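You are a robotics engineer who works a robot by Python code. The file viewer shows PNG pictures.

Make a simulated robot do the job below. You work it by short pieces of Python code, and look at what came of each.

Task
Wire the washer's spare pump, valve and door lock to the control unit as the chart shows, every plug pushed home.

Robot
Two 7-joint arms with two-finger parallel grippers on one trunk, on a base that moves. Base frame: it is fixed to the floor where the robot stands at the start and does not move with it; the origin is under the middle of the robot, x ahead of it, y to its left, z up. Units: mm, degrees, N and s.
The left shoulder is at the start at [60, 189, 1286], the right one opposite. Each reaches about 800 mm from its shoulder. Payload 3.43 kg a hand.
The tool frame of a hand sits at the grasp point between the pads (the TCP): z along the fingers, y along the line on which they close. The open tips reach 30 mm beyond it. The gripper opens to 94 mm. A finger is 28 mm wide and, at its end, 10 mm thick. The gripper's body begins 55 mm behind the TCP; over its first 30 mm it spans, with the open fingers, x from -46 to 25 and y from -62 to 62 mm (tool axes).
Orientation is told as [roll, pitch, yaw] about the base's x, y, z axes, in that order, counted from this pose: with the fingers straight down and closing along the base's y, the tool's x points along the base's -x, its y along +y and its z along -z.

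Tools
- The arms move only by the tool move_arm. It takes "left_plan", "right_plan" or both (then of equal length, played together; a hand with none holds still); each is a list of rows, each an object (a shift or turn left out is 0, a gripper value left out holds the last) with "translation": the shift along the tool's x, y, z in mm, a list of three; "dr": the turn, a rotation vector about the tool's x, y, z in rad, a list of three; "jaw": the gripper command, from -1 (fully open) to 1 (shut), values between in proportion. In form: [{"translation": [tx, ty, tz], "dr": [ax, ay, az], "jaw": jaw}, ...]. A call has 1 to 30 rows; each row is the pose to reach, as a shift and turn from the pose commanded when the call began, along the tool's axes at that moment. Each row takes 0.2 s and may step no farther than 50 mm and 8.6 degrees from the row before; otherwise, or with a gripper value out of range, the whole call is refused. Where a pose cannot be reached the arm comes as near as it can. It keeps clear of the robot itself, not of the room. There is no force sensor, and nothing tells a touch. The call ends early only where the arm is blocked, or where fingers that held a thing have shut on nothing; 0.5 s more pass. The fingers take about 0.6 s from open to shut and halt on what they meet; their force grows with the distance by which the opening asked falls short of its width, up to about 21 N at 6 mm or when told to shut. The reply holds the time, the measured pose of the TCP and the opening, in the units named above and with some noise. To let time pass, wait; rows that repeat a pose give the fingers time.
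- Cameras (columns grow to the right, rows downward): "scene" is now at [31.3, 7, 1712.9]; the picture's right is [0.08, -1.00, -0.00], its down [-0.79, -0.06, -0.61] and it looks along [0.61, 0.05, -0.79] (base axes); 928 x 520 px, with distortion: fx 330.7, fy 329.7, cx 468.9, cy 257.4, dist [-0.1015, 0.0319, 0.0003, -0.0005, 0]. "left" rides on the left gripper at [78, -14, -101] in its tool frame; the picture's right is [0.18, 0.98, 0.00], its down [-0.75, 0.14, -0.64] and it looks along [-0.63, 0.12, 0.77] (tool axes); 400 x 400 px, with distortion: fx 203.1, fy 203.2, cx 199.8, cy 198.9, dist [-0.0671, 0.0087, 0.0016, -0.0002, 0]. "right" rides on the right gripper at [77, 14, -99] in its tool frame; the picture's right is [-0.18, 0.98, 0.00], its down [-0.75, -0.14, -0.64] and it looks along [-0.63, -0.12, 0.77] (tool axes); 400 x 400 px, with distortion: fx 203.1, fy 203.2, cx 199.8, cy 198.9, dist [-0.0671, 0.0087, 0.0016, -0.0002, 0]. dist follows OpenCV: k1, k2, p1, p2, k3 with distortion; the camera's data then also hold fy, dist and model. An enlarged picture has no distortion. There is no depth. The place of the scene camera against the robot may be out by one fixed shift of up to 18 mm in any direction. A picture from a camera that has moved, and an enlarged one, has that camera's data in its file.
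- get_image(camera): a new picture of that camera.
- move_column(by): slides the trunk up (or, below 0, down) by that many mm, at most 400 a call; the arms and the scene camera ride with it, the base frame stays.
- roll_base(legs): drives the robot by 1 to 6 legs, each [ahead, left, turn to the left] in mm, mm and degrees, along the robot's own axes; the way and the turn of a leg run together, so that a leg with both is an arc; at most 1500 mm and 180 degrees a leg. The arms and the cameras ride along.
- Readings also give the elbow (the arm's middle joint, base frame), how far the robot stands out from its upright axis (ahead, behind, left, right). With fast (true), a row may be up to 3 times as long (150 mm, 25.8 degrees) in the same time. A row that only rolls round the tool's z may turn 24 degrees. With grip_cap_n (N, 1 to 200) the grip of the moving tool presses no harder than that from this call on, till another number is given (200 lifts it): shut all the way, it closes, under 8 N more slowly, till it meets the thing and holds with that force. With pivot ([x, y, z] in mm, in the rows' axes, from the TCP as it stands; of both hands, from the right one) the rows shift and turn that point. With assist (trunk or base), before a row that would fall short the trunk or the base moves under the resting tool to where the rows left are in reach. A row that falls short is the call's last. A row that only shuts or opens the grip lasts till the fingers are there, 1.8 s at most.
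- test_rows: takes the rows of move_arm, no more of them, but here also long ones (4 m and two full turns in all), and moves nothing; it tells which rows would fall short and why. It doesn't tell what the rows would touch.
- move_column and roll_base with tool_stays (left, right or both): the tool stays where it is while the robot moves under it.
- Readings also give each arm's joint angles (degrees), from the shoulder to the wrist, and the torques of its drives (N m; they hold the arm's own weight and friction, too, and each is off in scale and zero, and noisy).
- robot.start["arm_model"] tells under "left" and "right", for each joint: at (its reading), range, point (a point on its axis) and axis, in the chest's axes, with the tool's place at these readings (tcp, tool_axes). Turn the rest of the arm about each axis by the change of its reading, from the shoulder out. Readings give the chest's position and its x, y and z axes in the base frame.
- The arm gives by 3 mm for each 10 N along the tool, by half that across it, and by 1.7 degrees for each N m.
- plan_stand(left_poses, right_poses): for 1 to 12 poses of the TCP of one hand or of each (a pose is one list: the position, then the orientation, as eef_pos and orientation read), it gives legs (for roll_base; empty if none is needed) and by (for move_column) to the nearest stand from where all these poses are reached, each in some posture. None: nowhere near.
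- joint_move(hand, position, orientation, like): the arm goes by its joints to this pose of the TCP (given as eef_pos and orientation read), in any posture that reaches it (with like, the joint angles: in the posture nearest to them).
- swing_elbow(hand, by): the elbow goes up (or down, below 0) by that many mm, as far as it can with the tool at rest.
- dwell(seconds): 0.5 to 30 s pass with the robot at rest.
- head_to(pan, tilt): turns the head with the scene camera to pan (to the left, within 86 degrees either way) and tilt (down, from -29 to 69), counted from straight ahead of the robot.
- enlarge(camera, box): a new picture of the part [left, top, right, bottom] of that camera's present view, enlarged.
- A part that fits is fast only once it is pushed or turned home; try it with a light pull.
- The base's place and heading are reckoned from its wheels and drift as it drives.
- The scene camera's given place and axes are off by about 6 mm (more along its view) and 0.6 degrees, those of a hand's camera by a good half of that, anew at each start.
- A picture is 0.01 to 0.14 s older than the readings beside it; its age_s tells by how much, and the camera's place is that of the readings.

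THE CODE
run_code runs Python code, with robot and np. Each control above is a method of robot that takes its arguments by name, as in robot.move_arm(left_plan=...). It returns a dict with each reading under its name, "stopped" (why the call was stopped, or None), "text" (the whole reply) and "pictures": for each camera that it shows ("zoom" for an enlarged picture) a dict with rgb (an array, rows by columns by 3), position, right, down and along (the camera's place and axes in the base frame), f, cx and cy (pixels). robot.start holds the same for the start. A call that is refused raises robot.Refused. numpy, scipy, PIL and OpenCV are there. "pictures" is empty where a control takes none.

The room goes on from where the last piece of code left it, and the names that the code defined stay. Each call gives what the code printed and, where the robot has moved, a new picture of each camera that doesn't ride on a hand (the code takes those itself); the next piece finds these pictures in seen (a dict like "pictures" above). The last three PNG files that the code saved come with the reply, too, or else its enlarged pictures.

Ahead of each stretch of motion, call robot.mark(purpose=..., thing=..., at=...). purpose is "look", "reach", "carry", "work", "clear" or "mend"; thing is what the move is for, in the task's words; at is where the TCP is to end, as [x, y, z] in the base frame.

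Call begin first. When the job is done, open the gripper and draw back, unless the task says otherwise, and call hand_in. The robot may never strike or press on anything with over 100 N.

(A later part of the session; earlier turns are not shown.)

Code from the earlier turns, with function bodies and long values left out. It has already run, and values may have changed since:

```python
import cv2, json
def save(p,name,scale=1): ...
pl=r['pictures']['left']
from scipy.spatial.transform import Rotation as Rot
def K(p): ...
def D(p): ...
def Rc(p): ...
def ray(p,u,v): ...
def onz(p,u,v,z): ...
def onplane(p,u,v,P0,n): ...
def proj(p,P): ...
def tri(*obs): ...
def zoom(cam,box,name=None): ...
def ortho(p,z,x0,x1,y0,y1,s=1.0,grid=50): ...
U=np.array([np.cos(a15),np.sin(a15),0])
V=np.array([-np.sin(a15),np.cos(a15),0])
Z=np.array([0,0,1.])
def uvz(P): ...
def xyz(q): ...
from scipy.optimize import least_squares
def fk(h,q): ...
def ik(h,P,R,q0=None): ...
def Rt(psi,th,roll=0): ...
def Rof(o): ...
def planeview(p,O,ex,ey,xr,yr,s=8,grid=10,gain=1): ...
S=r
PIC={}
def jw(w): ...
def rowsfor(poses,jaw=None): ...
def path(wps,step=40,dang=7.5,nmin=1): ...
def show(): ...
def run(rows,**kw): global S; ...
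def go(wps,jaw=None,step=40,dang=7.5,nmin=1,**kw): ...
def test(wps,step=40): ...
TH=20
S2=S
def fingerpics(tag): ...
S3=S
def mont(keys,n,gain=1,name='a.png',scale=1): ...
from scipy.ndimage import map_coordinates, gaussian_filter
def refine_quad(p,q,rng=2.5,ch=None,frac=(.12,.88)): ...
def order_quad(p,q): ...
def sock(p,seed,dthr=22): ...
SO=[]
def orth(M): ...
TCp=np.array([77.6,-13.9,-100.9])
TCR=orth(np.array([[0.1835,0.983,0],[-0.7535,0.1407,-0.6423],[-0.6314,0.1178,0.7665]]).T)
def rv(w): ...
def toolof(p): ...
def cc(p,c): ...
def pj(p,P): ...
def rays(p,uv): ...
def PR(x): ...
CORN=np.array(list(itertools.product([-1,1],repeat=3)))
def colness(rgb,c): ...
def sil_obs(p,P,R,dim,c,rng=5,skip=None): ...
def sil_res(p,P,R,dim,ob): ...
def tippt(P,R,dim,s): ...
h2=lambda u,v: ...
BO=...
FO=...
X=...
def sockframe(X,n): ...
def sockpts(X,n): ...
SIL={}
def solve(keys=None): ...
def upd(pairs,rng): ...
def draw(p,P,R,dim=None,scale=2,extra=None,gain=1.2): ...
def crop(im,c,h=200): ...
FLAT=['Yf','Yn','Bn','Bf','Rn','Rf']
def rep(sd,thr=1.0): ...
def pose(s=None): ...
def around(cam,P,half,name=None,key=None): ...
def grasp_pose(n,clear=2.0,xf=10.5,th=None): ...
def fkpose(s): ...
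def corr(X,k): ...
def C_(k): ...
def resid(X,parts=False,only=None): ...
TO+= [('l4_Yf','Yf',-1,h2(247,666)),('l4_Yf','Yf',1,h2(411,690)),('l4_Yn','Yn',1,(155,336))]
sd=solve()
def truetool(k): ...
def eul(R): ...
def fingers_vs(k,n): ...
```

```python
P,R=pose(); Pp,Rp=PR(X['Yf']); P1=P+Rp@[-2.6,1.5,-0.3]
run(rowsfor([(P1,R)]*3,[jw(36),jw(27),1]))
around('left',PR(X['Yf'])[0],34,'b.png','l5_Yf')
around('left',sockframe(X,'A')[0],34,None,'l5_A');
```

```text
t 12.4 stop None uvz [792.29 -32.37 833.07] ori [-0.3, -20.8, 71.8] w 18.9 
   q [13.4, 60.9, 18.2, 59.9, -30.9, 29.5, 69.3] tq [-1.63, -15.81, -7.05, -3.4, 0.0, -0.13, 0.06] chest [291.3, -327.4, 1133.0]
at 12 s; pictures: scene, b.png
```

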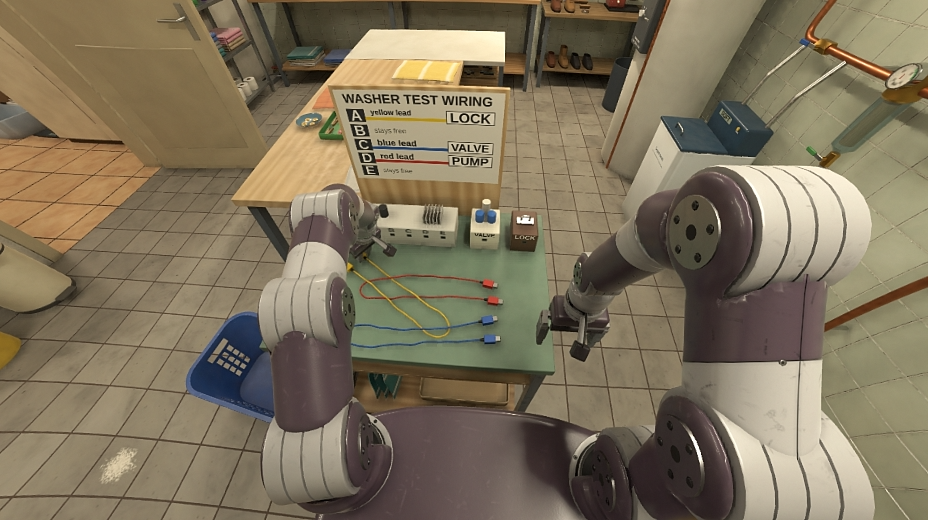

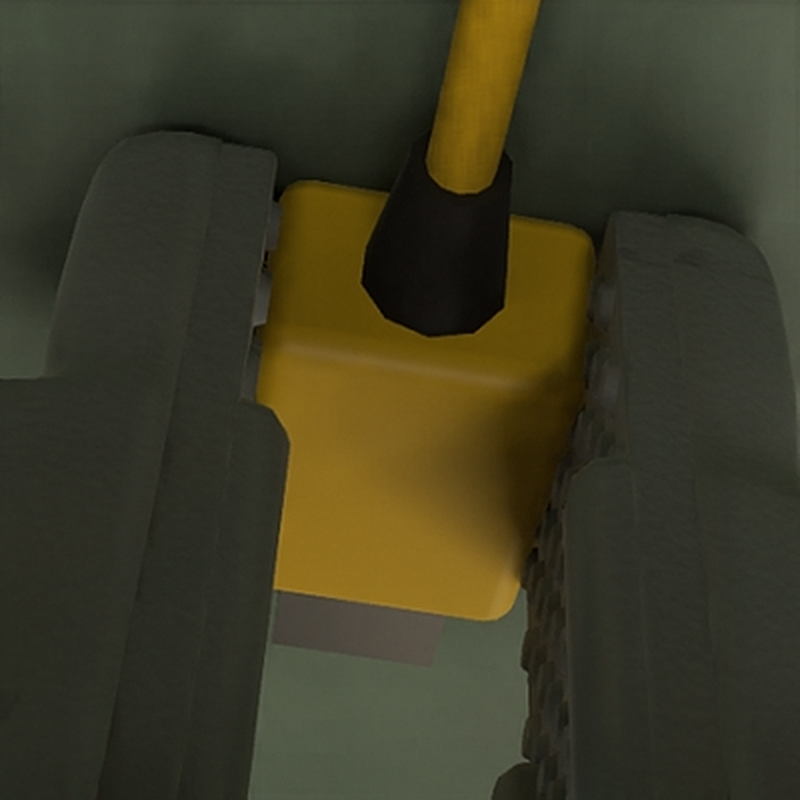

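```python
def toolcam(p):
    q=dict(p); q['_R']=TCR@rv(np.radians(X['l'][3:])); q['position']=TCp+TCR@X['l'][:3]; q['right'],q['down'],q['along']=q['_R'].T; return q
R20=Rt(0,TH).T
def HP(h): return R20@h[:3],R20@Rot.from_euler('xyz',h[3:],degrees=True).as_matrix()
def edge_obs(p,A,Bp,rng,n=14,thr=1.5,sign=None,inside=None):
    g=gaussian_filter(p['rgb'].astype(float),(0.8,0.8,0)); a,b=pj(p,np.array([A,Bp])); t=(b-a)/np.linalg.norm(b-a); nn=np.array([t[1],-t[0]]); out=[]
    if inside is not None: nn*=np.sign(nn@(a-pj(p,inside)[0]))
    for s in np.linspace(0,1,n):
        m=a+s*(b-a); ds=np.arange(-rng,rng+.01,.1); Xs=m+ds[:,None]*nn
        if Xs.min()<1 or Xs[:,0].max()>g.shape[1]-2 or Xs[:,1].max()>g.shape[0]-2: continue
        G=np.array([np.gradient(gaussian_filter(map_coordinates(g[...,c],[Xs[:,1],Xs[:,0]],order=1),5,mode='nearest'))*10 for c in range(3)])
        gr=np.linalg.norm(G,axis=0) if sign is None else sign*G.mean(0); k=np.argmax(gr)
        if gr[k]>thr and 5<k<len(ds)-6: out.append(Xs[k])
    return np.array(out).reshape(-1,2)
def line_res(p,A,Bp,ob):
    a,b=pj(p,np.array([A,Bp])); t=(b-a)/np.linalg.norm(b-a); return (ob-a)@np.array([t[1],-t[0]])
def tipedges():
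    xt,w,h=X['dim'][4],X['dim'][5]/2,X['dim'][6]/2
    return [np.array([[xt,-4,h],[xt,w-.5,h]]),np.array([[xt-4.5,w,h],[xt-.7,w,h]])]
def fit_held(k,c,h0,rngs=(16,8,4,2.5),verbose=True):
    p=toolcam(PIC[k]); h=np.array(h0,float)
    for rng in rngs:
        P,R=HP(h); ob=sil_obs(p,P,R,X['dim'],c,rng,skip=lambda a,b:(a[1]==-1 and b[1]==-1 and a[0]!=b[0]))
        fr=np.array([CORN[int(i)][0]==1 and CORN[int(j)][0]==1 for i,j in ob[:,2:4]]); lim=pj(p,P+R@[14,-4.5,7])[0][0]; ob=ob[~(fr&(ob[:,0]<lim))]
        eo=[(e,edge_obs(p,P+R@e[0],P+R@e[1],min(rng,10),n)) for e,n in zip(tipedges(),(12,6))]
        def f(h):
            P,R=HP(h); return np.concatenate([sil_res(p,P,R,X['dim'],ob)/.7]+[line_res(p,P+R@e[0],P+R@e[1],o)/.6 for e,o in eo]+[(h-[h0[0],0,h0[2],0,h0[4],0])/[5,.6,5,1.5,10,1.5]])
        s=least_squares(f,h,loss='soft_l1'); h=s.x
    if verbose: print('held',h,'+-',np.sqrt(np.diag(np.linalg.inv(s.jac.T@s.jac))),'n',len(ob),[len(o) for e,o in eo],'rms',np.sqrt(np.mean(s.fun**2)).round(2))
    return h
H=fit_held('l5_Yf','Y',[12.5,0,-28,0,0.6,0]); H5=H
def tool_for(Pp,Rp,h):
    P,R=HP(h); Rtool=Rp@R.T; return Pp-Rtool@P,Rtool
def standoff(n,gap,dy=0,dz=0,h=None):
    O,R=sockframe(X,n); return tool_for(O+R@[-27-gap,dy,dz],R,H if h is None else h)
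save(draw(toolcam(PIC['l5_Yf']),*HP(H)),'a.png')
Ps,Rs=standoff('A',18,-3); print(uvz(Ps),eul(Rs@np.diag([-1,1,-1.])))
if np.abs(H-[12.5,0,-28,0,0.6,0]).max()<3:
    P,R=pose()
    robot.mark(purpose='carry',thing='yellow lead, plug to socket A',at=Ps.tolist())
    go([(P+xyz([-6,-5,26]),Rt(15+48,TH)),(Ps-xyz([12,0,0]),Rt(15+8,TH)),(Ps,Rs)],step=25)
    p=robot.get_image(camera='left')['pictures']['left']; save(p,'b.png',2)
    P,R=pose(); around('left',P+R@HP(H)[0]+R@HP(H)[1]@[10,0,0],34,'c.png','l6_H')
    for n in 'ABCDP': around('left',sockframe(X,n)[0],34,None,'l6_'+n)
```

```text
held [ 12.93  -0.3  -26.72   0.3    0.5    0.15] +- [0.5  0.08 0.37 0.31 0.23 0.11] n 32 [12, 6] rms 0.56
[794.48 -63.6  870.47] [ -0.32 -20.5   14.9 ]
t 14.6 stop None uvz [796.15 -62.96 868.46] ori [-0.5, -20.0, 15.3] w 18.9 
   q [17.7, 53.8, 15.7, 71.3, 16.0, 21.1, -31.2] tq [-2.0, -16.69, -7.12, -3.29, 0.2, -0.43, 0.04] chest [291.5, -327.1, 1132.9]
at 15 s; pictures: scene, a.png, b.png, c.png
```

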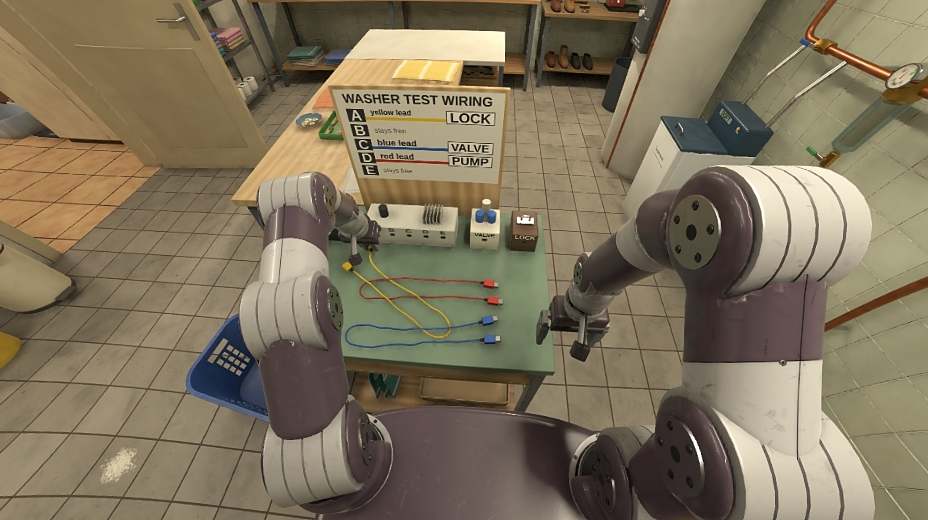

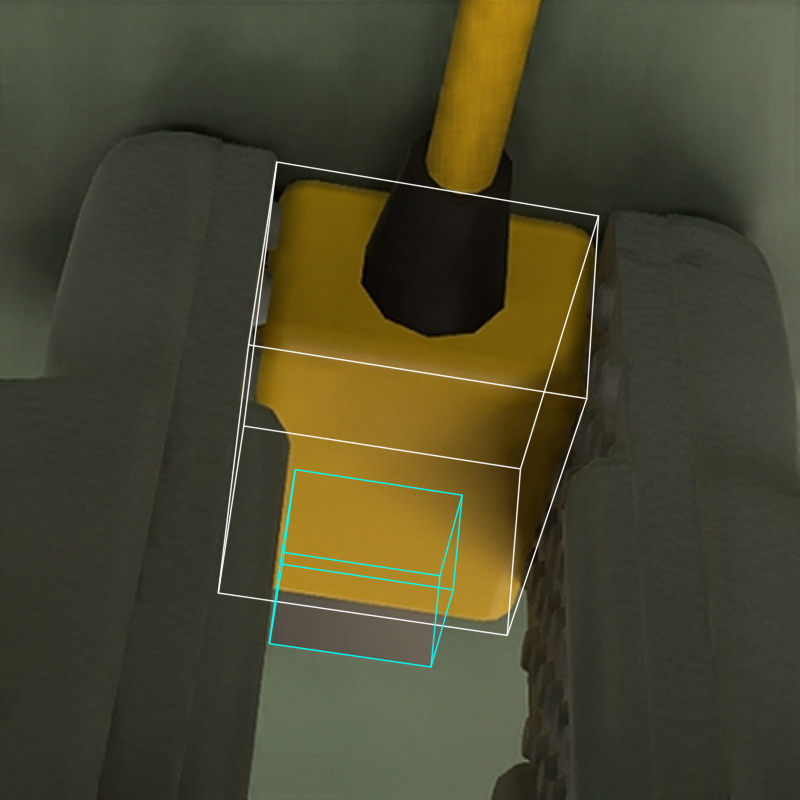

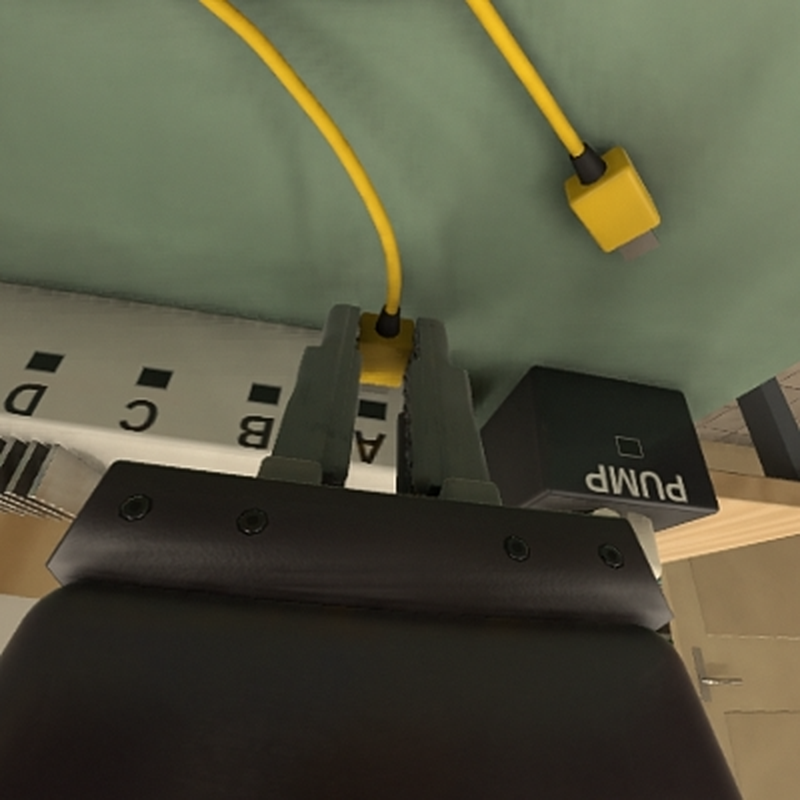

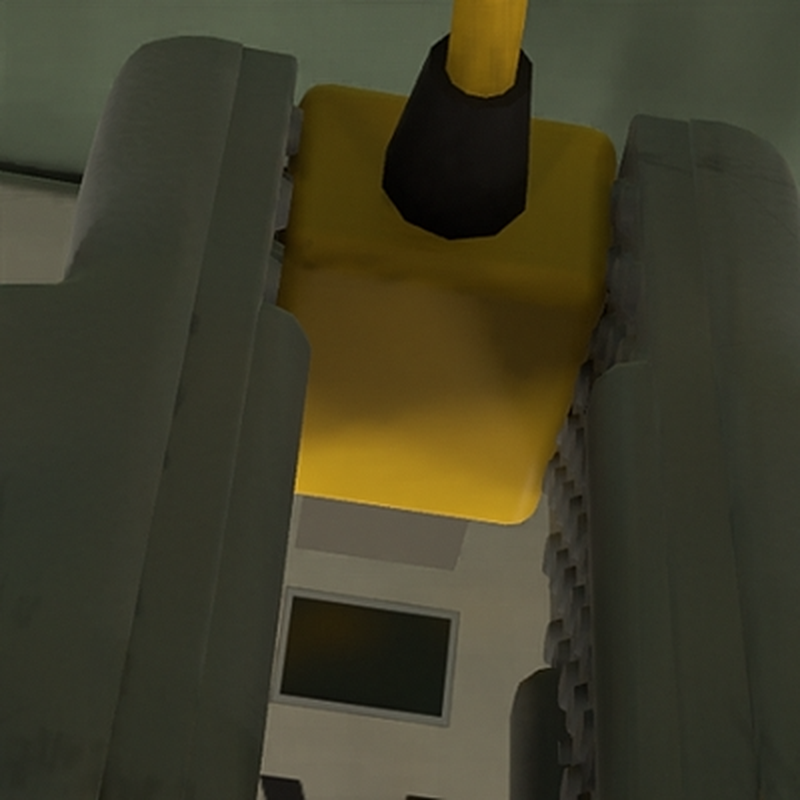

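```python
def addsock(k,n,seed=None,dthr=22):
    X.setdefault('e_'+k.split('_')[0],np.zeros(6))
    pred=pj(C_(k),sockpts(X,n)); q=sock(PIC[k],pred.mean(0) if seed is None else seed,dthr)
    d=q-pred; print(k,n,'shift',d.mean(0),'shape',np.abs(d-d.mean(0)).max().round(2))
    if np.abs(d-d.mean(0)).max()<3.5: SO.append((k,n,q))
    else: print('  rejected')
addsock('l6_H','A'); addsock('l6_C','C'); addsock('l6_D','D'); addsock('l5_A','A')
addsock('l3_P','P',(190,215),12)
u,v=pj(cc(PIC['l6_P'],np.zeros(6)),onplane(p,629/2,447/2,xyz([852,0,0]),U))[0]; addsock('l6_P','P',(u,v),12)
sd=solve(); rep({k:sd[k] for k in ['l','CU','P','V','L','zt','e_l5','e_l6']},1.0)
def relsock(k,n,h=None):
    P,R=truetool(k); Ph,Rh=HP(H if h is None else h); O,Rs=sockframe(X,n); Pp=P+R@Ph; Rp=R@Rh
    tip=Rs.T@(Pp+Rp@[27,0,0]-O); print('tip rel socket',tip,'body front',Rs.T@(Pp+Rp@[14,0,0]-O),'angles',eul(Rs.T@Rp)); return tip,Rs.T@Rp
H=fit_held('l6_H','Y',H,(4,2.5)); relsock('l6_H','A'); relsock('l6_H','A',H5)
P,R=truetool('l5_Yf'); print('plug at l5',uvz(P+R@HP(H5)[0]),eul(R@HP(H5)[1]),X['Yf'])
print(pj(toolcam(PIC['l6_H']),np.array([tippt(*HP(H),X['dim'],s) for s in (-1,1)]))*2+.5)
```

```text
l6_H A shift [-3.75 -1.78] shape 0.35
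l6_C C shift [ 0.33 -0.24] shape 0.43
l6_D D shift [2.19 0.35] shape 0.47
l5_A A shift [-2.25  4.77] shape 0.31
l3_P P shift [9.06 7.93] shape 0.68
l6_P P shift [16.34  0.16] shape 0.56
l [ 5.76 -3.71 -1.85 -0.05 -0.06  0.11] +- [0.37 1.09 1.13 0.1  0.13 0.07]
CU [ 852.49 -161.49  844.13   -0.09   50.02] +- [0.83 0.71 1.39 0.14 0.05]
P [ 0.04 73.67 -0.06] +- [0.33 0.85 0.21]
V [   0.51 -381.32    0.05] +- [0.57 0.8  0.5 ]
L [   0.82 -496.28   -0.01] +- [0.71 0.94 0.5 ]
zt [806.34] +- [1.43]
e_l5 [ 0.19 -0.42 -0.12  0.02  0.02 -0.  ] +- [0.6  0.58 0.55 0.13 0.14 0.13]
e_l6 [ 0.25  0.29 -0.93 -0.03  0.02  0.07] +- [0.69 0.59 0.52 0.13 0.09 0.08]
{('T', 's1_RB', 'Rn', -1): 1.3, ('T', 's1_RB', 'Rf', -1): 1.4, ('F', 'l3_fp', 'f2'): 1.9}
held [ 12.05  -0.23 -26.22   0.5    0.54   0.34] +- [0.47 0.08 0.35 0.31 0.23 0.11] n 37 [12, 6] rms 0.66
tip rel socket [-18.03  -1.51  -1.28] body front [-31.03  -1.63  -1.19] angles [0.04 0.38 0.52]
tip rel socket [-17.14  -1.68  -1.75] body front [-30.14  -1.75  -1.68] angles [-0.16  0.34  0.33]
plug at l5 [799.59 -21.74 806.15] [ 0.12 -0.22 71.78] [799.64 -22.13 806.29  -0.01   0.16  56.67]
[[291.76 547.  ]
 [454.07 570.68]]
at 15 s; pictures: none, as the robot has not moved
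```

```python
H=np.array([12.7,-0.25,-26.6,0.3,0.5,0.25]); CNT=[6]; ED=[]
_r1=resid
def resid(X,parts=False):
    o=_r1(X,True)
    for k,n,i,j,ob in ED:
        Q=sockpts(X,n); o['E',k,n,i]=line_res(cc(PIC[k],corr(X,k)),Q[i],Q[j],ob)/0.6
    return o if parts else np.concatenate(list(o.values()))
def nudge(n,d,rot=None,nrows=2,jaw=None,hold=0):
    # shift the plug by d in the socket's axes, turning about its tip
    P,R=pose(); O,Rs=sockframe(X,n); Ph,Rh=HP(H); tip=Ph+Rh@[27,0,0]; out=[]
    for s in list(np.arange(1,nrows+1)/nrows)+[1]*hold:
        R2=R if rot is None else rv(Rs@np.radians(rot)*s)@R
        out.append((P+R@tip+Rs@np.array(d,float)*s-R2@tip,R2))
    run(rowsfor(out,jaw))
OCC=np.array([(160,148),(228,155),(238,185),(252,248),(316,255),(340,310),(400,400),(0,400),(20,285),(52,226),(128,230),(150,172)],np.float32)
def locate(n,others='PABCDEVL',name='a.png'):
    CNT[0]+=1; t='l%d'%CNT[0]; e='e_'+t; X[e]=X.get('e_l%d'%(CNT[0]-1),np.zeros(6))*0.5
    P,R=pose(); Ph,Rh=HP(H); around('left',P+R@(Ph+Rh@[10,0,0]),34,None,t+'_H')
    full=robot.get_image(camera='left')['pictures']['left']; PIC[t+'_full']=full; full=cc(full,X['l']); got=[]
    for m in sorted(others,key=lambda m:np.linalg.norm(sockframe(X,m)[0]-sockframe(X,n)[0])):
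        if m==n or len(got)>=3: continue
        if (sockframe(X,m)[0]-full['position'])@full['along']<.55*np.linalg.norm(sockframe(X,m)[0]-full['position']): continue
        uv=proj(full,sockpts(X,m))
        if uv.min()<8 or uv.max()>392 or any(cv2.pointPolygonTest(OCC,tuple(map(float,x)),False)>0 for x in uv): continue
        k=t+'_'+m; around('left',sockframe(X,m)[0],34,None,k); pred=pj(C_(k),sockpts(X,m))
        try: q=sock(PIC[k],pred.mean(0),12 if m in 'PL' else 22)
        except Exception as ex: continue
        d=q-pred
        if np.abs(d-d.mean(0)).max()<1.6: SO.append((k,m,q)); got.append(m)
    solve([e]); k=t+'_H'; Q=sockpts(X,n); p=C_(k)
    Pt,Rt_=truetool(k); O,Rs=sockframe(X,n)
    low=(onplane(p,*pj(p,tippt(Pt+Rt_@Ph,Rt_@Rh,X['dim'],1))[0],O,Rs[:,0])-O)[2]; low=max(low+.6,-4)
    side=(onplane(p,*pj(p,tippt(Pt+Rt_@Ph,Rt_@Rh,X['dim'],-1))[0],O,Rs[:,0])-O)@Rs[:,1]
    if low<4.3:
        segs=[(0,1,[0,5.5,4.52],[0,-3.5,4.52])]
        if low<3.4: segs.append((0,3,[0,6.52,3.9],[0,6.52,low]))
        if low<3.4 and side<-7.2: segs.append((1,2,[0,-6.52,3.9],[0,-6.52,low]))
        if low<=-4: segs.append((2,3,[0,5.5,-4.52],[0,-3.5,-4.52]))
        for i,j,a,b in segs:
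            ob=edge_obs(p,O+Rs@a,O+Rs@b,5,10,4,sign=1,inside=O)
            if len(ob)>4: ED.append((k,n,i,j,ob)); got.append('e%d%d:%.1f'%(i,j,line_res(p,Q[i],Q[j],ob).mean()))
        solve([e])
    print(t,'used',got,'e',X[e])
    Pt,Rt_=truetool(k)
    if name: save(np.hstack([draw(C_(k),Pt+Rt_@Ph,Rt_@Rh,extra=[Q]),draw(C_(k),None,None)]),name,0.75)
    return k
robot.mark(purpose='work',thing='yellow plug into socket A',at=standoff('A',-13)[0].tolist())
nudge('A',[13.5,1.6,1.6],[0,-.3,-.4],3)
k=locate('A'); fit_held(k,'Y',H,(4,2.5)); relsock(k,'A');
```

```text
t 15.7 stop None uvz [807.99 -58.89 870.88] ori [-0.6, -20.3, 14.8] w 18.9 
   q [17.7, 56.2, 14.0, 67.9, 15.2, 23.6, -30.5] tq [-1.48, -16.95, -7.37, -3.75, 0.2, -0.37, 0.03] chest [291.5, -327.2, 1132.9]
l7 used ['B', 'C', 'P', 'e01:-0.2', 'e03:0.1'] e [-1.82 -0.33  0.03  0.01  0.   -0.02]
held [ 12.23  -0.12 -26.38   0.91   0.36   0.84] +- [0.44 0.07 0.33 0.3  0.23 0.13] n 38 [12, 6] rms 0.88
tip rel socket [-4.69  0.01 -0.12] body front [-17.69   0.03  -0.05] angles [-0.34  0.3  -0.08]
at 16 s; pictures: scene, a.png
```

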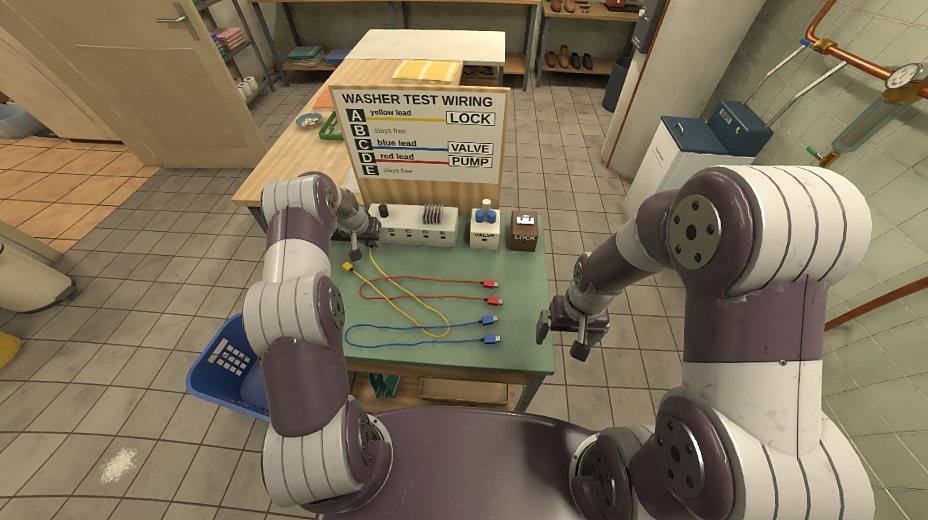

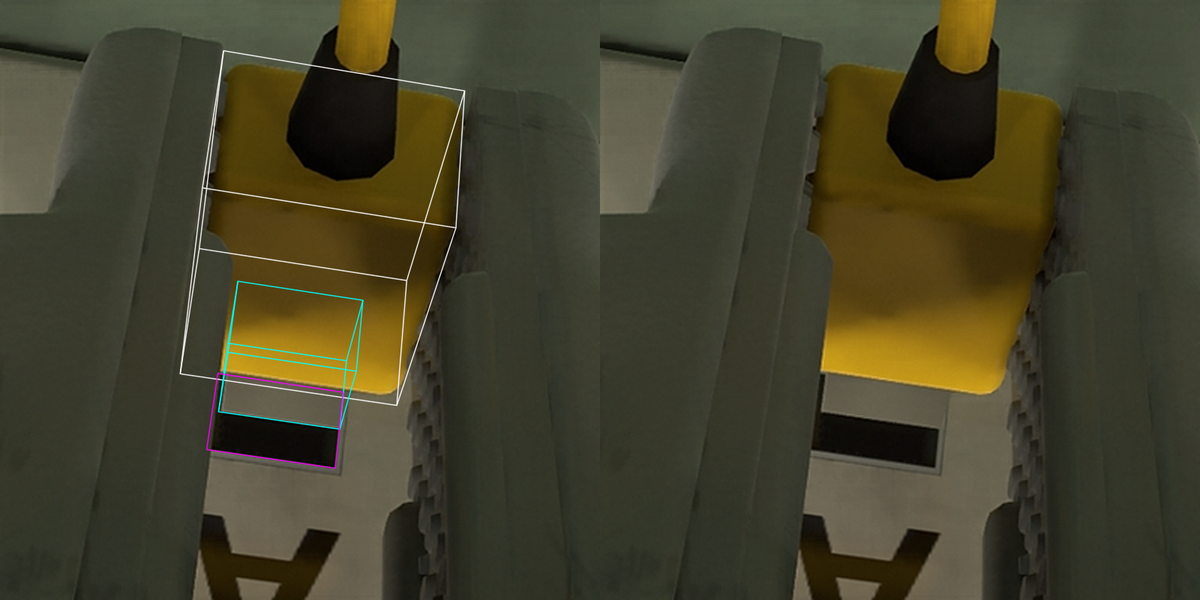

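```python
def wrench(s,s0):
    p,r,pts=fk('left',s['left_joint angles']); q=np.array(s['left_joint angles'],float); J=np.zeros((3,7)); off=HP(H)[0]
    for i in range(7):
        q2=q.copy(); q2[i]+=.1; p2,r2,_=fk('left',q2); J[:,i]=(p2+r2@off-p-r@off)/np.radians(.1)/1000
    dt=np.array(s['left_joint torques'])-s0['left_joint torques']; return np.linalg.lstsq(J.T,dt,rcond=None)[0]
Sfree=S
nudge('A',[9.5,0,0.1],None,3); print('F',wrench(S,Sfree))
k=locate('A'); fit_held(k,'Y',H,(4,2.5)); relsock(k,'A');
```

```text
t 16.6 stop None uvz [815.97 -59.75 870.78] ori [-0.8, -20.1, 14.8] w 18.9 
   q [17.3, 58.3, 12.7, 65.3, 13.6, 25.5, -28.4] tq [-2.18, -17.24, -8.17, -4.3, 0.29, -0.92, 0.11] chest [291.0, -327.3, 1132.9]
F [ 2.63 -0.49 -0.58]
l8 used ['B', 'C', 'P'] e [-1.36  0.21  0.59 -0.05  0.05  0.05]
held [  9.33  -0.62 -24.17   0.89   2.97   0.85] +- [0.44 0.07 0.33 0.28 0.22 0.1 ] n 37 [12, 6] rms 0.63
tip rel socket [ 3.95 -0.09 -0.05] body front [-9.05 -0.09  0.04] angles [-0.35  0.4  -0.02]
at 17 s; pictures: scene, a.png
```

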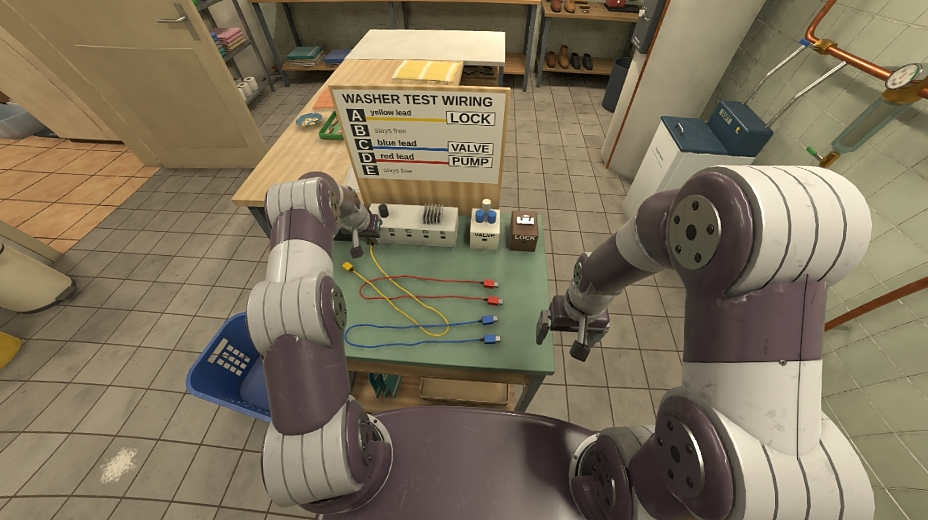

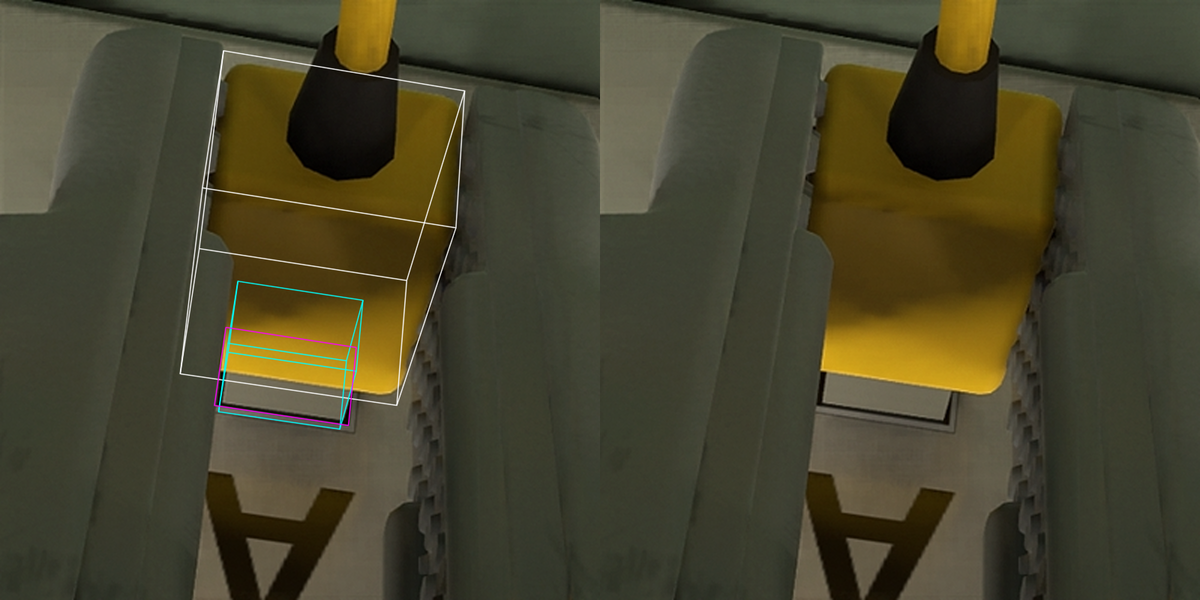

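```python
def slip(k,c,h0=None):
    h0=H if h0 is None else h0; p=toolcam(PIC[k]); h=h0.copy()
    for rng in (12,5,2.5):
        P,R=HP(h); ob=sil_obs(p,P,R,X['dim'],c,rng,skip=lambda a,b:(a[1]==-1 and b[1]==-1 and a[0]!=b[0]))
        fr=np.array([CORN[int(i)][0]==1 and CORN[int(j)][0]==1 for i,j in ob[:,2:4]]); lim=pj(p,P+R@[14,-4.5,7])[0][0]; ob=ob[~(fr&(ob[:,0]<lim))]
        h=least_squares(lambda h:np.r_[sil_res(p,*HP(h),X['dim'],ob)/.7,(h-h0)/[3,.5,.15,1,3,1]],h,loss='soft_l1').x
    print('slip in hand',h-h0); return h
nudge('A',[12,0,0],None,4); print('F',wrench(S,Sfree))
k=locate('A'); relsock(k,'A',slip(k,'Y'));
around('scene',sockframe(X,'A')[0],77,'b.png');
```

```text
t 17.8 stop None uvz [826.33 -60.7  871.55] ori [-0.9, -19.6, 14.8] w 18.9 
   q [17.0, 61.2, 10.7, 61.6, 11.9, 28.7, -26.4] tq [-2.15, -19.59, -9.56, -6.19, 0.65, -2.41, 0.03] chest [291.1, -327.2, 1131.3]
F [6.57 0.59 0.66]
l9 used ['B', 'C', 'P'] e [ 0.08 -0.19  0.42  0.02 -0.01  0.04]
slip in hand [-0.14  0.1  -0.03  0.26 -0.33 -0.01]
tip rel socket [13.27  0.17 -0.01] body front [0.27 0.19 0.13] angles [-0.19  0.61 -0.08]
at 18 s; pictures: scene, a.png, b.png
```

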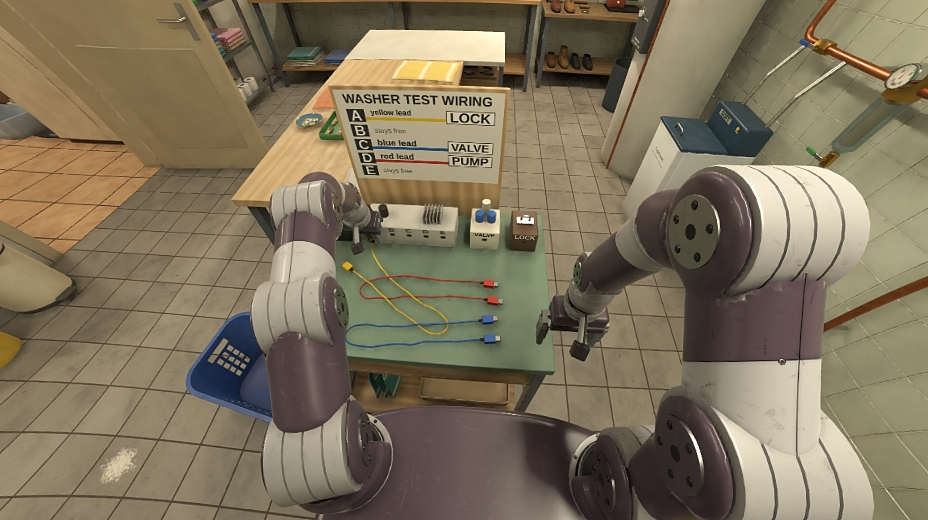

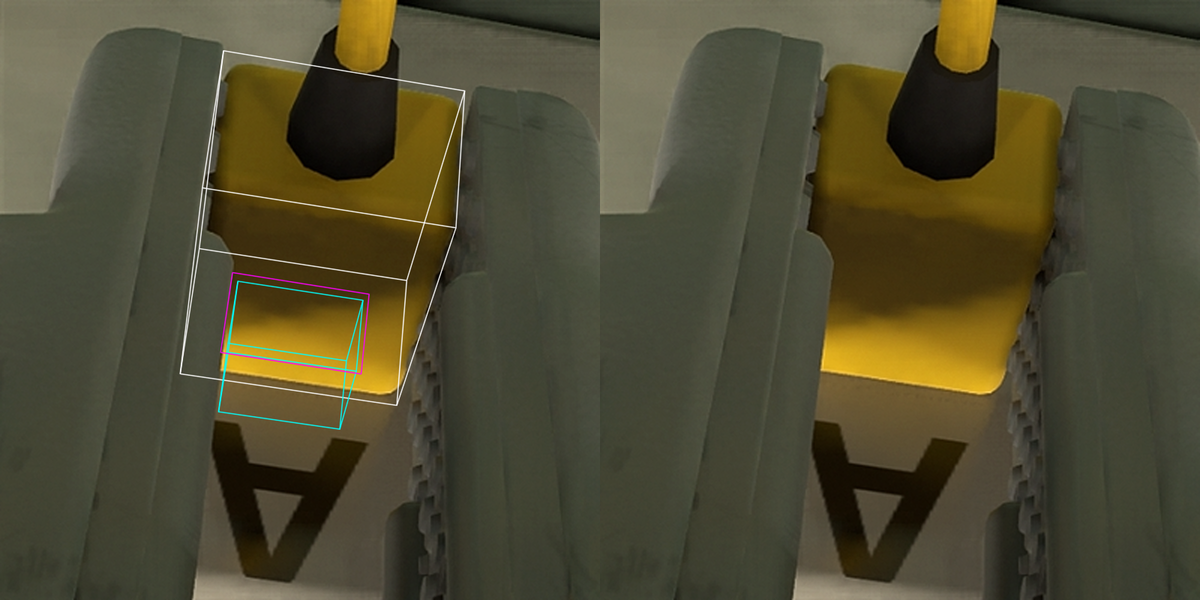

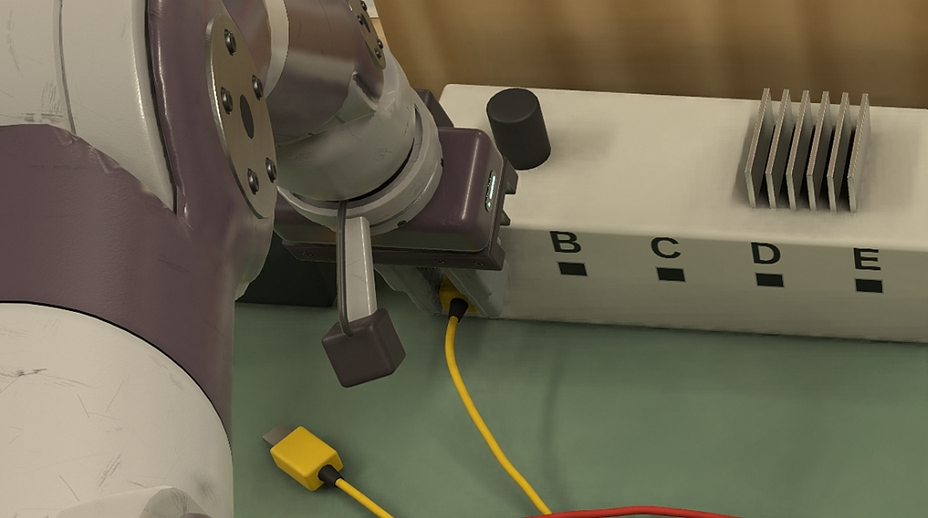

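```python
nudge('A',[-5.3,0,0],None,2); print('F',wrench(S,Sfree))
k=locate('A'); relsock(k,'A',slip(k,'Y'));
```

```text
t 18.6 stop None uvz [825.52 -59.17 871.31] ori [-0.6, -20.6, 14.8] w 18.9 
   q [17.2, 59.7, 11.9, 63.3, 13.6, 26.3, -28.2] tq [-1.14, -18.0, -7.61, -3.47, -0.12, -0.12, 0.12] chest [291.6, -326.1, 1132.4]
F [-3.11 -0.14  3.1 ]
l10 used ['B', 'C', 'P'] e [-1.73 -0.58  0.83  0.    0.07  0.02]
slip in hand [-0.14  0.09 -0.03  0.19 -0.33 -0.06]
tip rel socket [13.42  0.11  0.09] body front [ 0.42  0.14 -0.01] angles [-0.19 -0.43 -0.11]
at 19 s; pictures: scene, a.png
```

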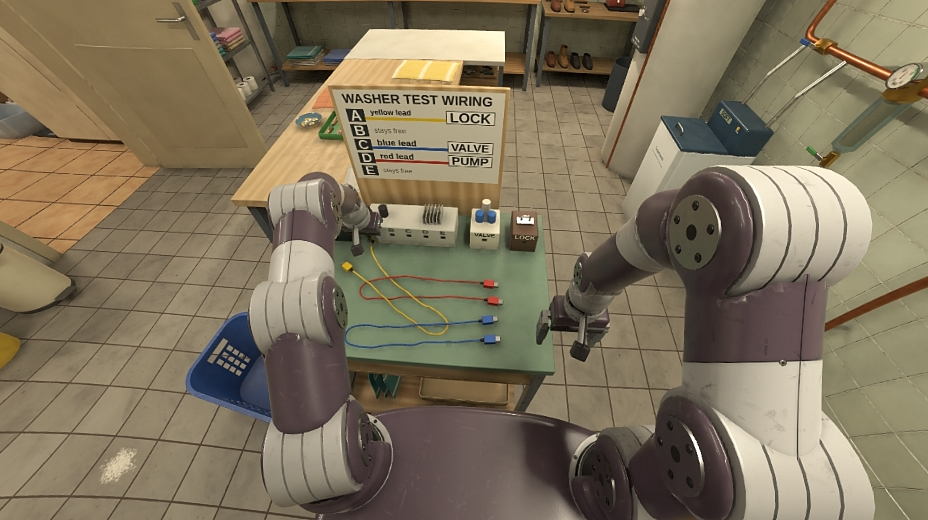

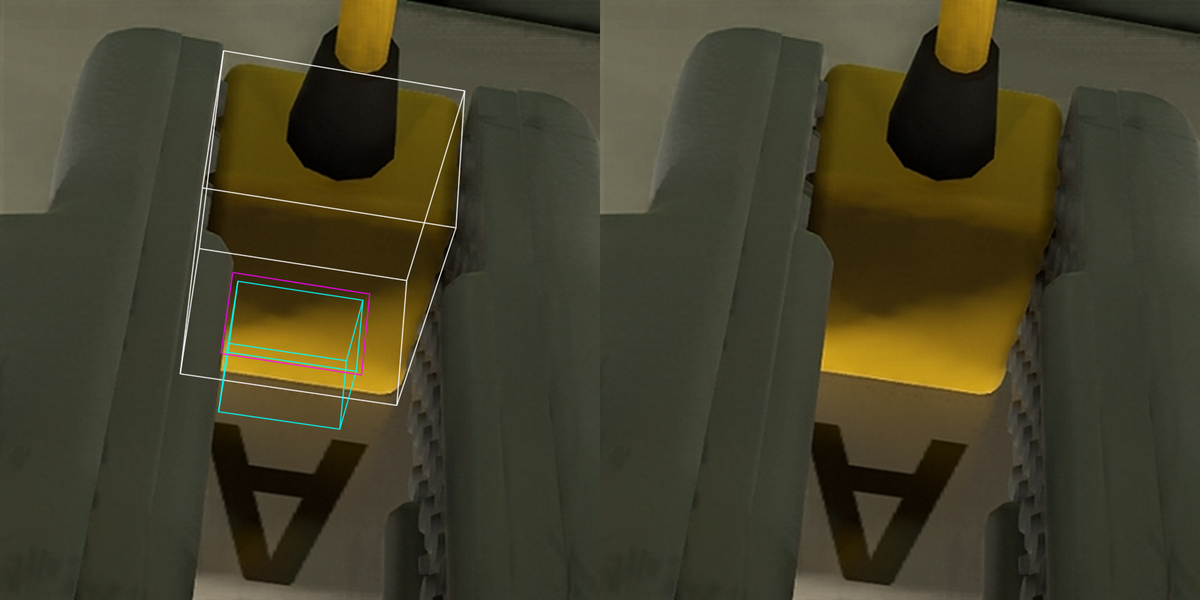

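```python
nudge('A',[-1.6,0,0],None,1); print('F',wrench(S,Sfree))
k=locate('A',name=None); relsock(k,'A',slip(k,'Y'));
around('scene',xyz([650,-410,808]),77,'a.png','s4_RB')
X['e_s4']=np.zeros(6)
im=PIC['s4_RB']['rgb']
for n in ['Rf','Rn','Bf','Bn']: q=C_('s4_RB'); q['rgb']=im; im=draw(q,*PR(X[n]),scale=1,gain=1)
save(im,'a.png')
def top(name='b.png'):
    z=around('scene',xyz([690,-210,800]),135); p=cc(z,X['s'])
    save(planeview(p,[0,0,802],-V,-U,(-170,580),(-930,-480),s=1.5,grid=50),name)
top()
```

```text
t 18.8 stop None uvz [825.44 -59.1  871.19] ori [-0.6, -20.7, 14.8] w 18.9 
   q [17.2, 59.5, 12.0, 63.5, 13.8, 26.1, -28.4] tq [-0.9, -17.55, -7.08, -2.97, -0.08, 0.61, 0.1] chest [291.9, -326.0, 1132.4]
F [-5.3  -0.38  3.56]
l11 used ['B', 'C', 'P'] e [-1.79 -0.48  0.83  0.02  0.06 -0.  ]
slip in hand [-0.14  0.09 -0.03  0.2  -0.33 -0.04]
tip rel socket [13.41  0.12  0.1 ] body front [ 0.41  0.14 -0.02] angles [-0.19 -0.51 -0.1 ]
at 19 s; pictures: scene, a.png, b.png
```

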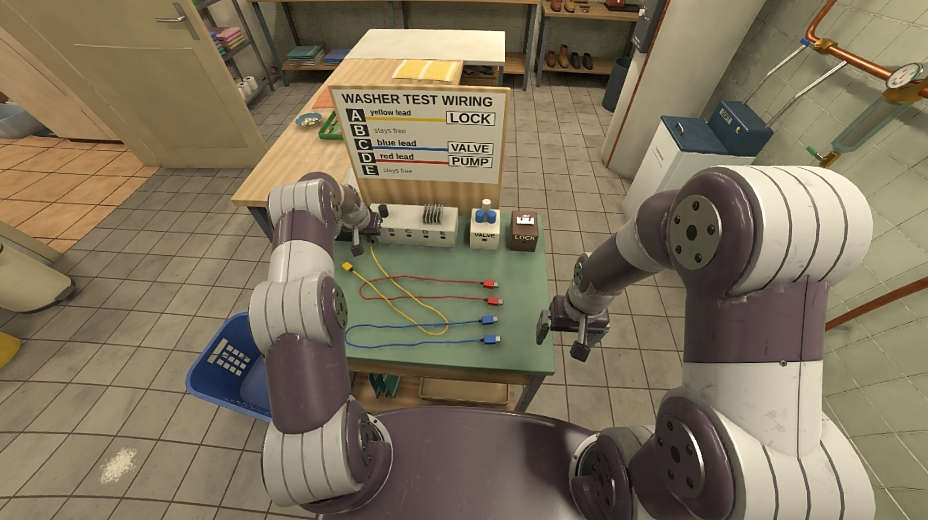

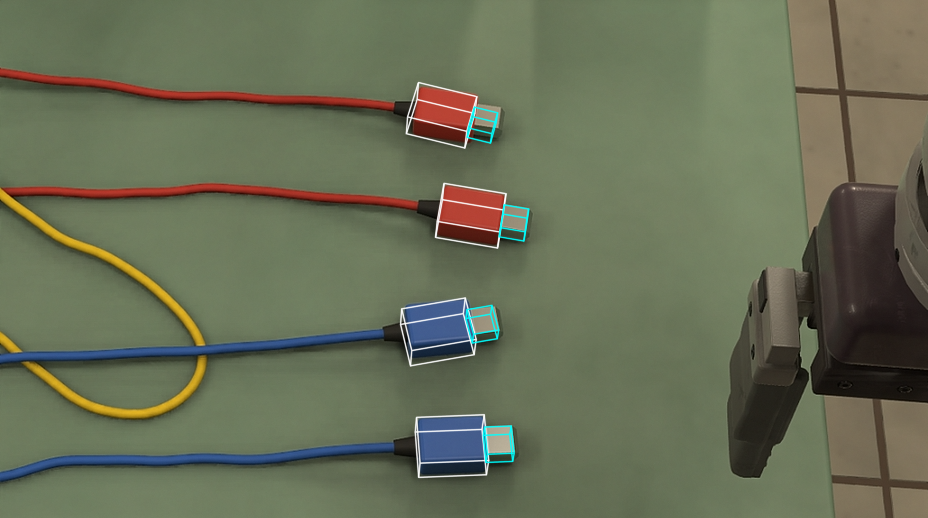

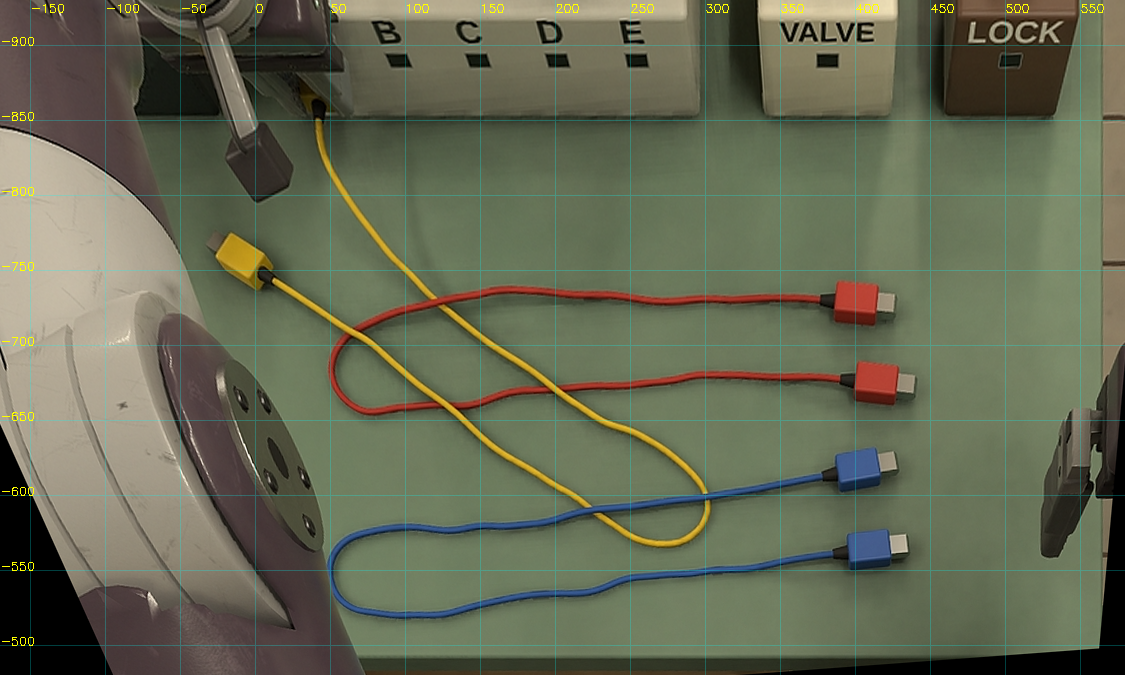

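```python
sd=solve(); rep({k:sd[k] for k in ['l','s','CU','P','V','L','zt','f1','f2']},1.3)
OLD=dict(SO=list(SO),TO=list(TO),SIL=dict(SIL),FO=list(FO),ED=list(ED),X={k:v.copy() for k,v in X.items()})
TO.clear(); SIL.clear(); FO.clear()
PL={n:X[n].copy() for n in FLAT}
def fit_flat(p,n,zfree=False,rngs=(14,8,4,2.5),tip=False,x0=None):
    x=(PL[n] if x0 is None else x0).copy(); x[2]=X['zt'][0] if x0 is None else x[2]; x[3:5]=0
    for rng in rngs:
        P,R=PR(x); ob=sil_obs(p,P,R,X['dim'],n[0],rng); eo=[]
        if tip and rng<5:
            E=tipedges(); E.append(E[1]*[1,-1,1]); eo=[(e,edge_obs(p,P+R@e[0],P+R@e[1],rng,m)) for e,m in zip(E,(12,6,6))]
        def f(x):
            P,R=PR(x); return np.concatenate([sil_res(p,P,R,X['dim'],ob)/.7]+[line_res(p,P+R@e[0],P+R@e[1],o)/.6 for e,o in eo]+[(x[2:5]-[X['zt'][0],0,0])/[1.2 if zfree else .05,.5,.5]])
        s=least_squares(f,x,loss='soft_l1'); x=s.x
    print(n,x,'n',len(ob),'rms',np.sqrt(np.mean(s.fun**2)).round(2)); return x
def grasp_pose(x,clear=2.0,xf=10.5):
    P,Rp=PR(x); R=Rt(15+x[5],TH); f=np.array([np.cos(np.radians(15+x[5])),np.sin(np.radians(15+x[5])),0])
    return P+f*(xf-(R@[-14,0,29.7])@f)+Z*(-7+clear-(R@[14,0,29.7])[2]),R
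PL['Rf']=fit_flat(C_('s4_RB'),'Rf',rngs=(8,5,3,2.5)); fit_flat(C_('s4_RB'),'Rn',rngs=(5,3))
def release(n):
    P,R=pose(); P2=P+1.8*U
    robot.mark(purpose='clear',thing='plug in socket '+dict(P='PUMP',V='VALVE',L='LOCK').get(n,n),at=(P2-45*R[:,2]).tolist())
    run(rowsfor([(P2,R),(P2,R),(P2-6*R[:,2],R),(P2-24*R[:,2],R),(P2-45*R[:,2],R)],jw(42)))
release('A')
around('left',sockframe(X,'A')[0]-10*U,36,'a.png')
Pg,Rg=grasp_pose(PL['Rf']); W=[(xyz([765,-150,925]),Rt(15-25,TH)),(Pg-45*Rg[:,2],Rg)]; test(W)
```

```text
l [ 5.47 -3.68 -0.8  -0.05  0.01  0.1 ] +- [0.31 1.04 0.96 0.09 0.11 0.06]
s [-0.86  6.69 -3.3   0.25 -0.4  -0.01] +- [3.2  3.99 2.07 0.25 0.21 0.15]
CU [ 853.06 -160.51  843.83   -0.05   50.02] +- [0.72 0.5  1.25 0.12 0.05]
P [-0.09 74.54  0.03] +- [0.25 0.58 0.16]
V [   0.52 -380.32    0.05] +- [0.57 0.63 0.5 ]
L [   0.83 -495.24   -0.01] +- [0.71 0.79 0.5 ]
zt [806.04] +- [1.3]
f1 [13.8   0.63 29.65] +- [0.81 0.25 1.05]
f2 [-13.93   0.59  29.67] +- [0.93 0.31 1.06]
{('T', 's1_RB', 'Rf', -1): 1.4, ('F', 'l3_fp', 'f2'): 2.0}
Rf [ 725.72 -399.66  806.04   -0.01    0.25  -95.27] n 36 rms 0.29
Rn [ 672.72 -413.02  806.04    0.      0.14  -96.45] n 36 rms 0.2
t 20.4 stop None uvz [809.59 -59.67 912.5 ] ori [-0.8, -20.3, 14.8] w 41.9 
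   q [17.7, 51.5, 12.9, 69.6, 13.4, 27.6, -28.5] tq [-1.86, -15.63, -7.3, -3.97, 0.12, -0.21, 0.12] chest [291.9, -327.1, 1131.8]
every row is in reach
at 20 s; pictures: scene, a.png
```

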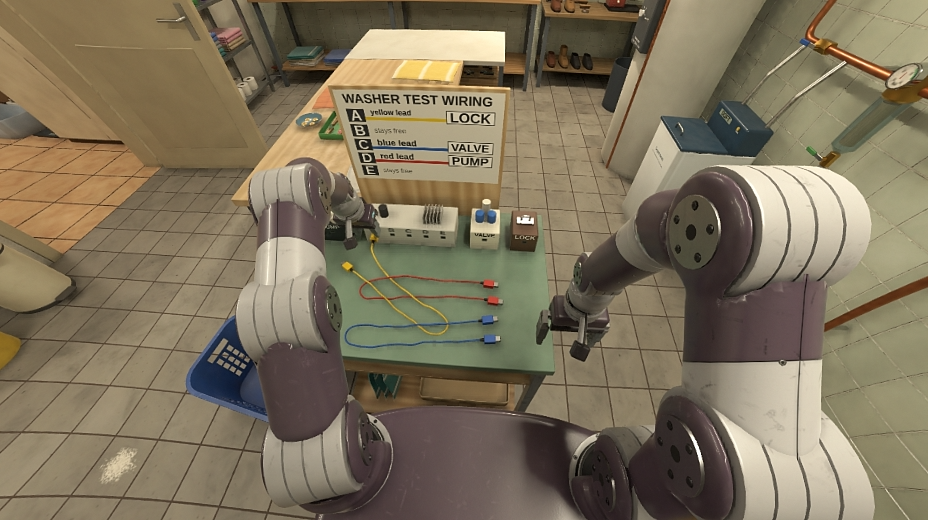

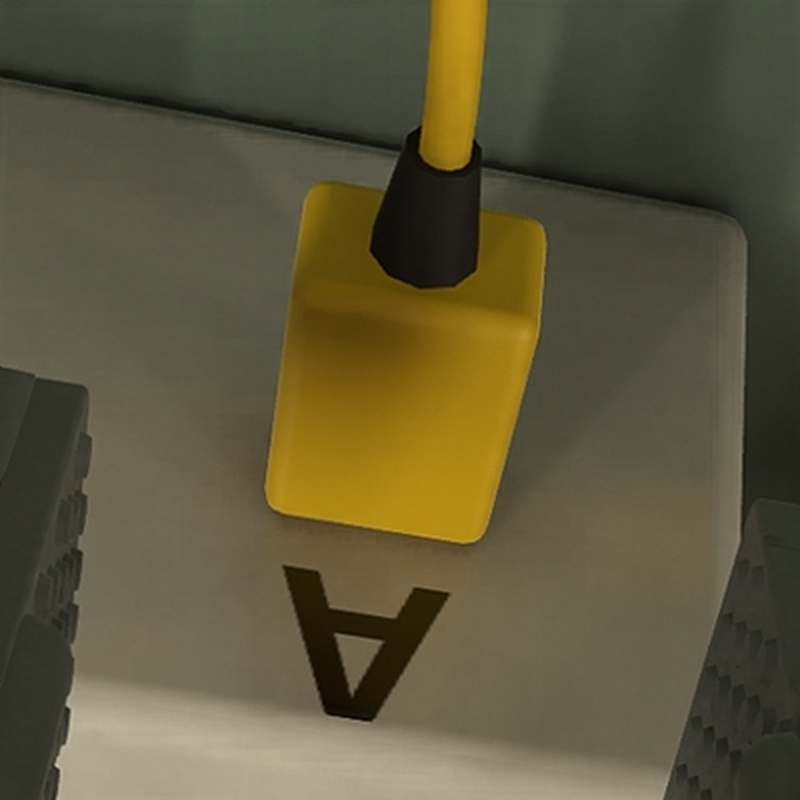

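```python
def newtag():
    CNT[0]+=1; t='l%d'%CNT[0]; X['e_'+t]=np.zeros(6); return t
def hover_measure(n,name='a.png'):
    t=newtag(); k=t+'_'+n; around('left',PR(PL[n])[0],36,None,k); p=C_(k)
    x=fit_flat(p,n,False,(24,16,8)); x=fit_flat(p,n,True,(6,4,2.5,2.5),True,x)
    full=robot.get_image(camera='left')['pictures']['left']
    save(np.hstack([draw(p,*PR(x)),cv2.resize(full['rgb'],None,fx=2,fy=2,interpolation=cv2.INTER_CUBIC)]),name,.75); return x,t
robot.mark(purpose='reach',thing='red lead, first plug',at=Pg.tolist())
go(W)
x,t=hover_measure('Rf')
for n in 'VL': around('left',sockframe(X,n)[0],34,None,t+'_'+n)
mont([draw(C_(t+'_'+n),None,None,scale=1,extra=[sockpts(X,n)]) for n in 'VL'],2,name='b.png')
Pg,Rg=grasp_pose(x); print(uvz(Pg),uvz(pose()[0]))
```

```text
t 23.5 stop None uvz [ 726.79 -371.11  874.41] ori [0.0, -19.8, -80.0] w 41.9 
   q [-11.1, 48.9, 24.4, 66.0, 29.2, 42.6, -105.4] tq [-1.76, -15.55, -6.88, -3.26, 0.43, 0.09, 0.09] chest [290.7, -327.5, 1132.9]
Rf [ 724.7  -398.81  806.01    0.85    0.91  -95.13] n 60 rms 0.55
Rf [ 724.68 -400.41  804.47   -0.03   -0.27  -95.66] n 59 rms 0.39
[ 725.94 -387.66  832.17] [ 726.79 -371.11  874.41]
at 23 s; pictures: scene, a.png, b.png
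```

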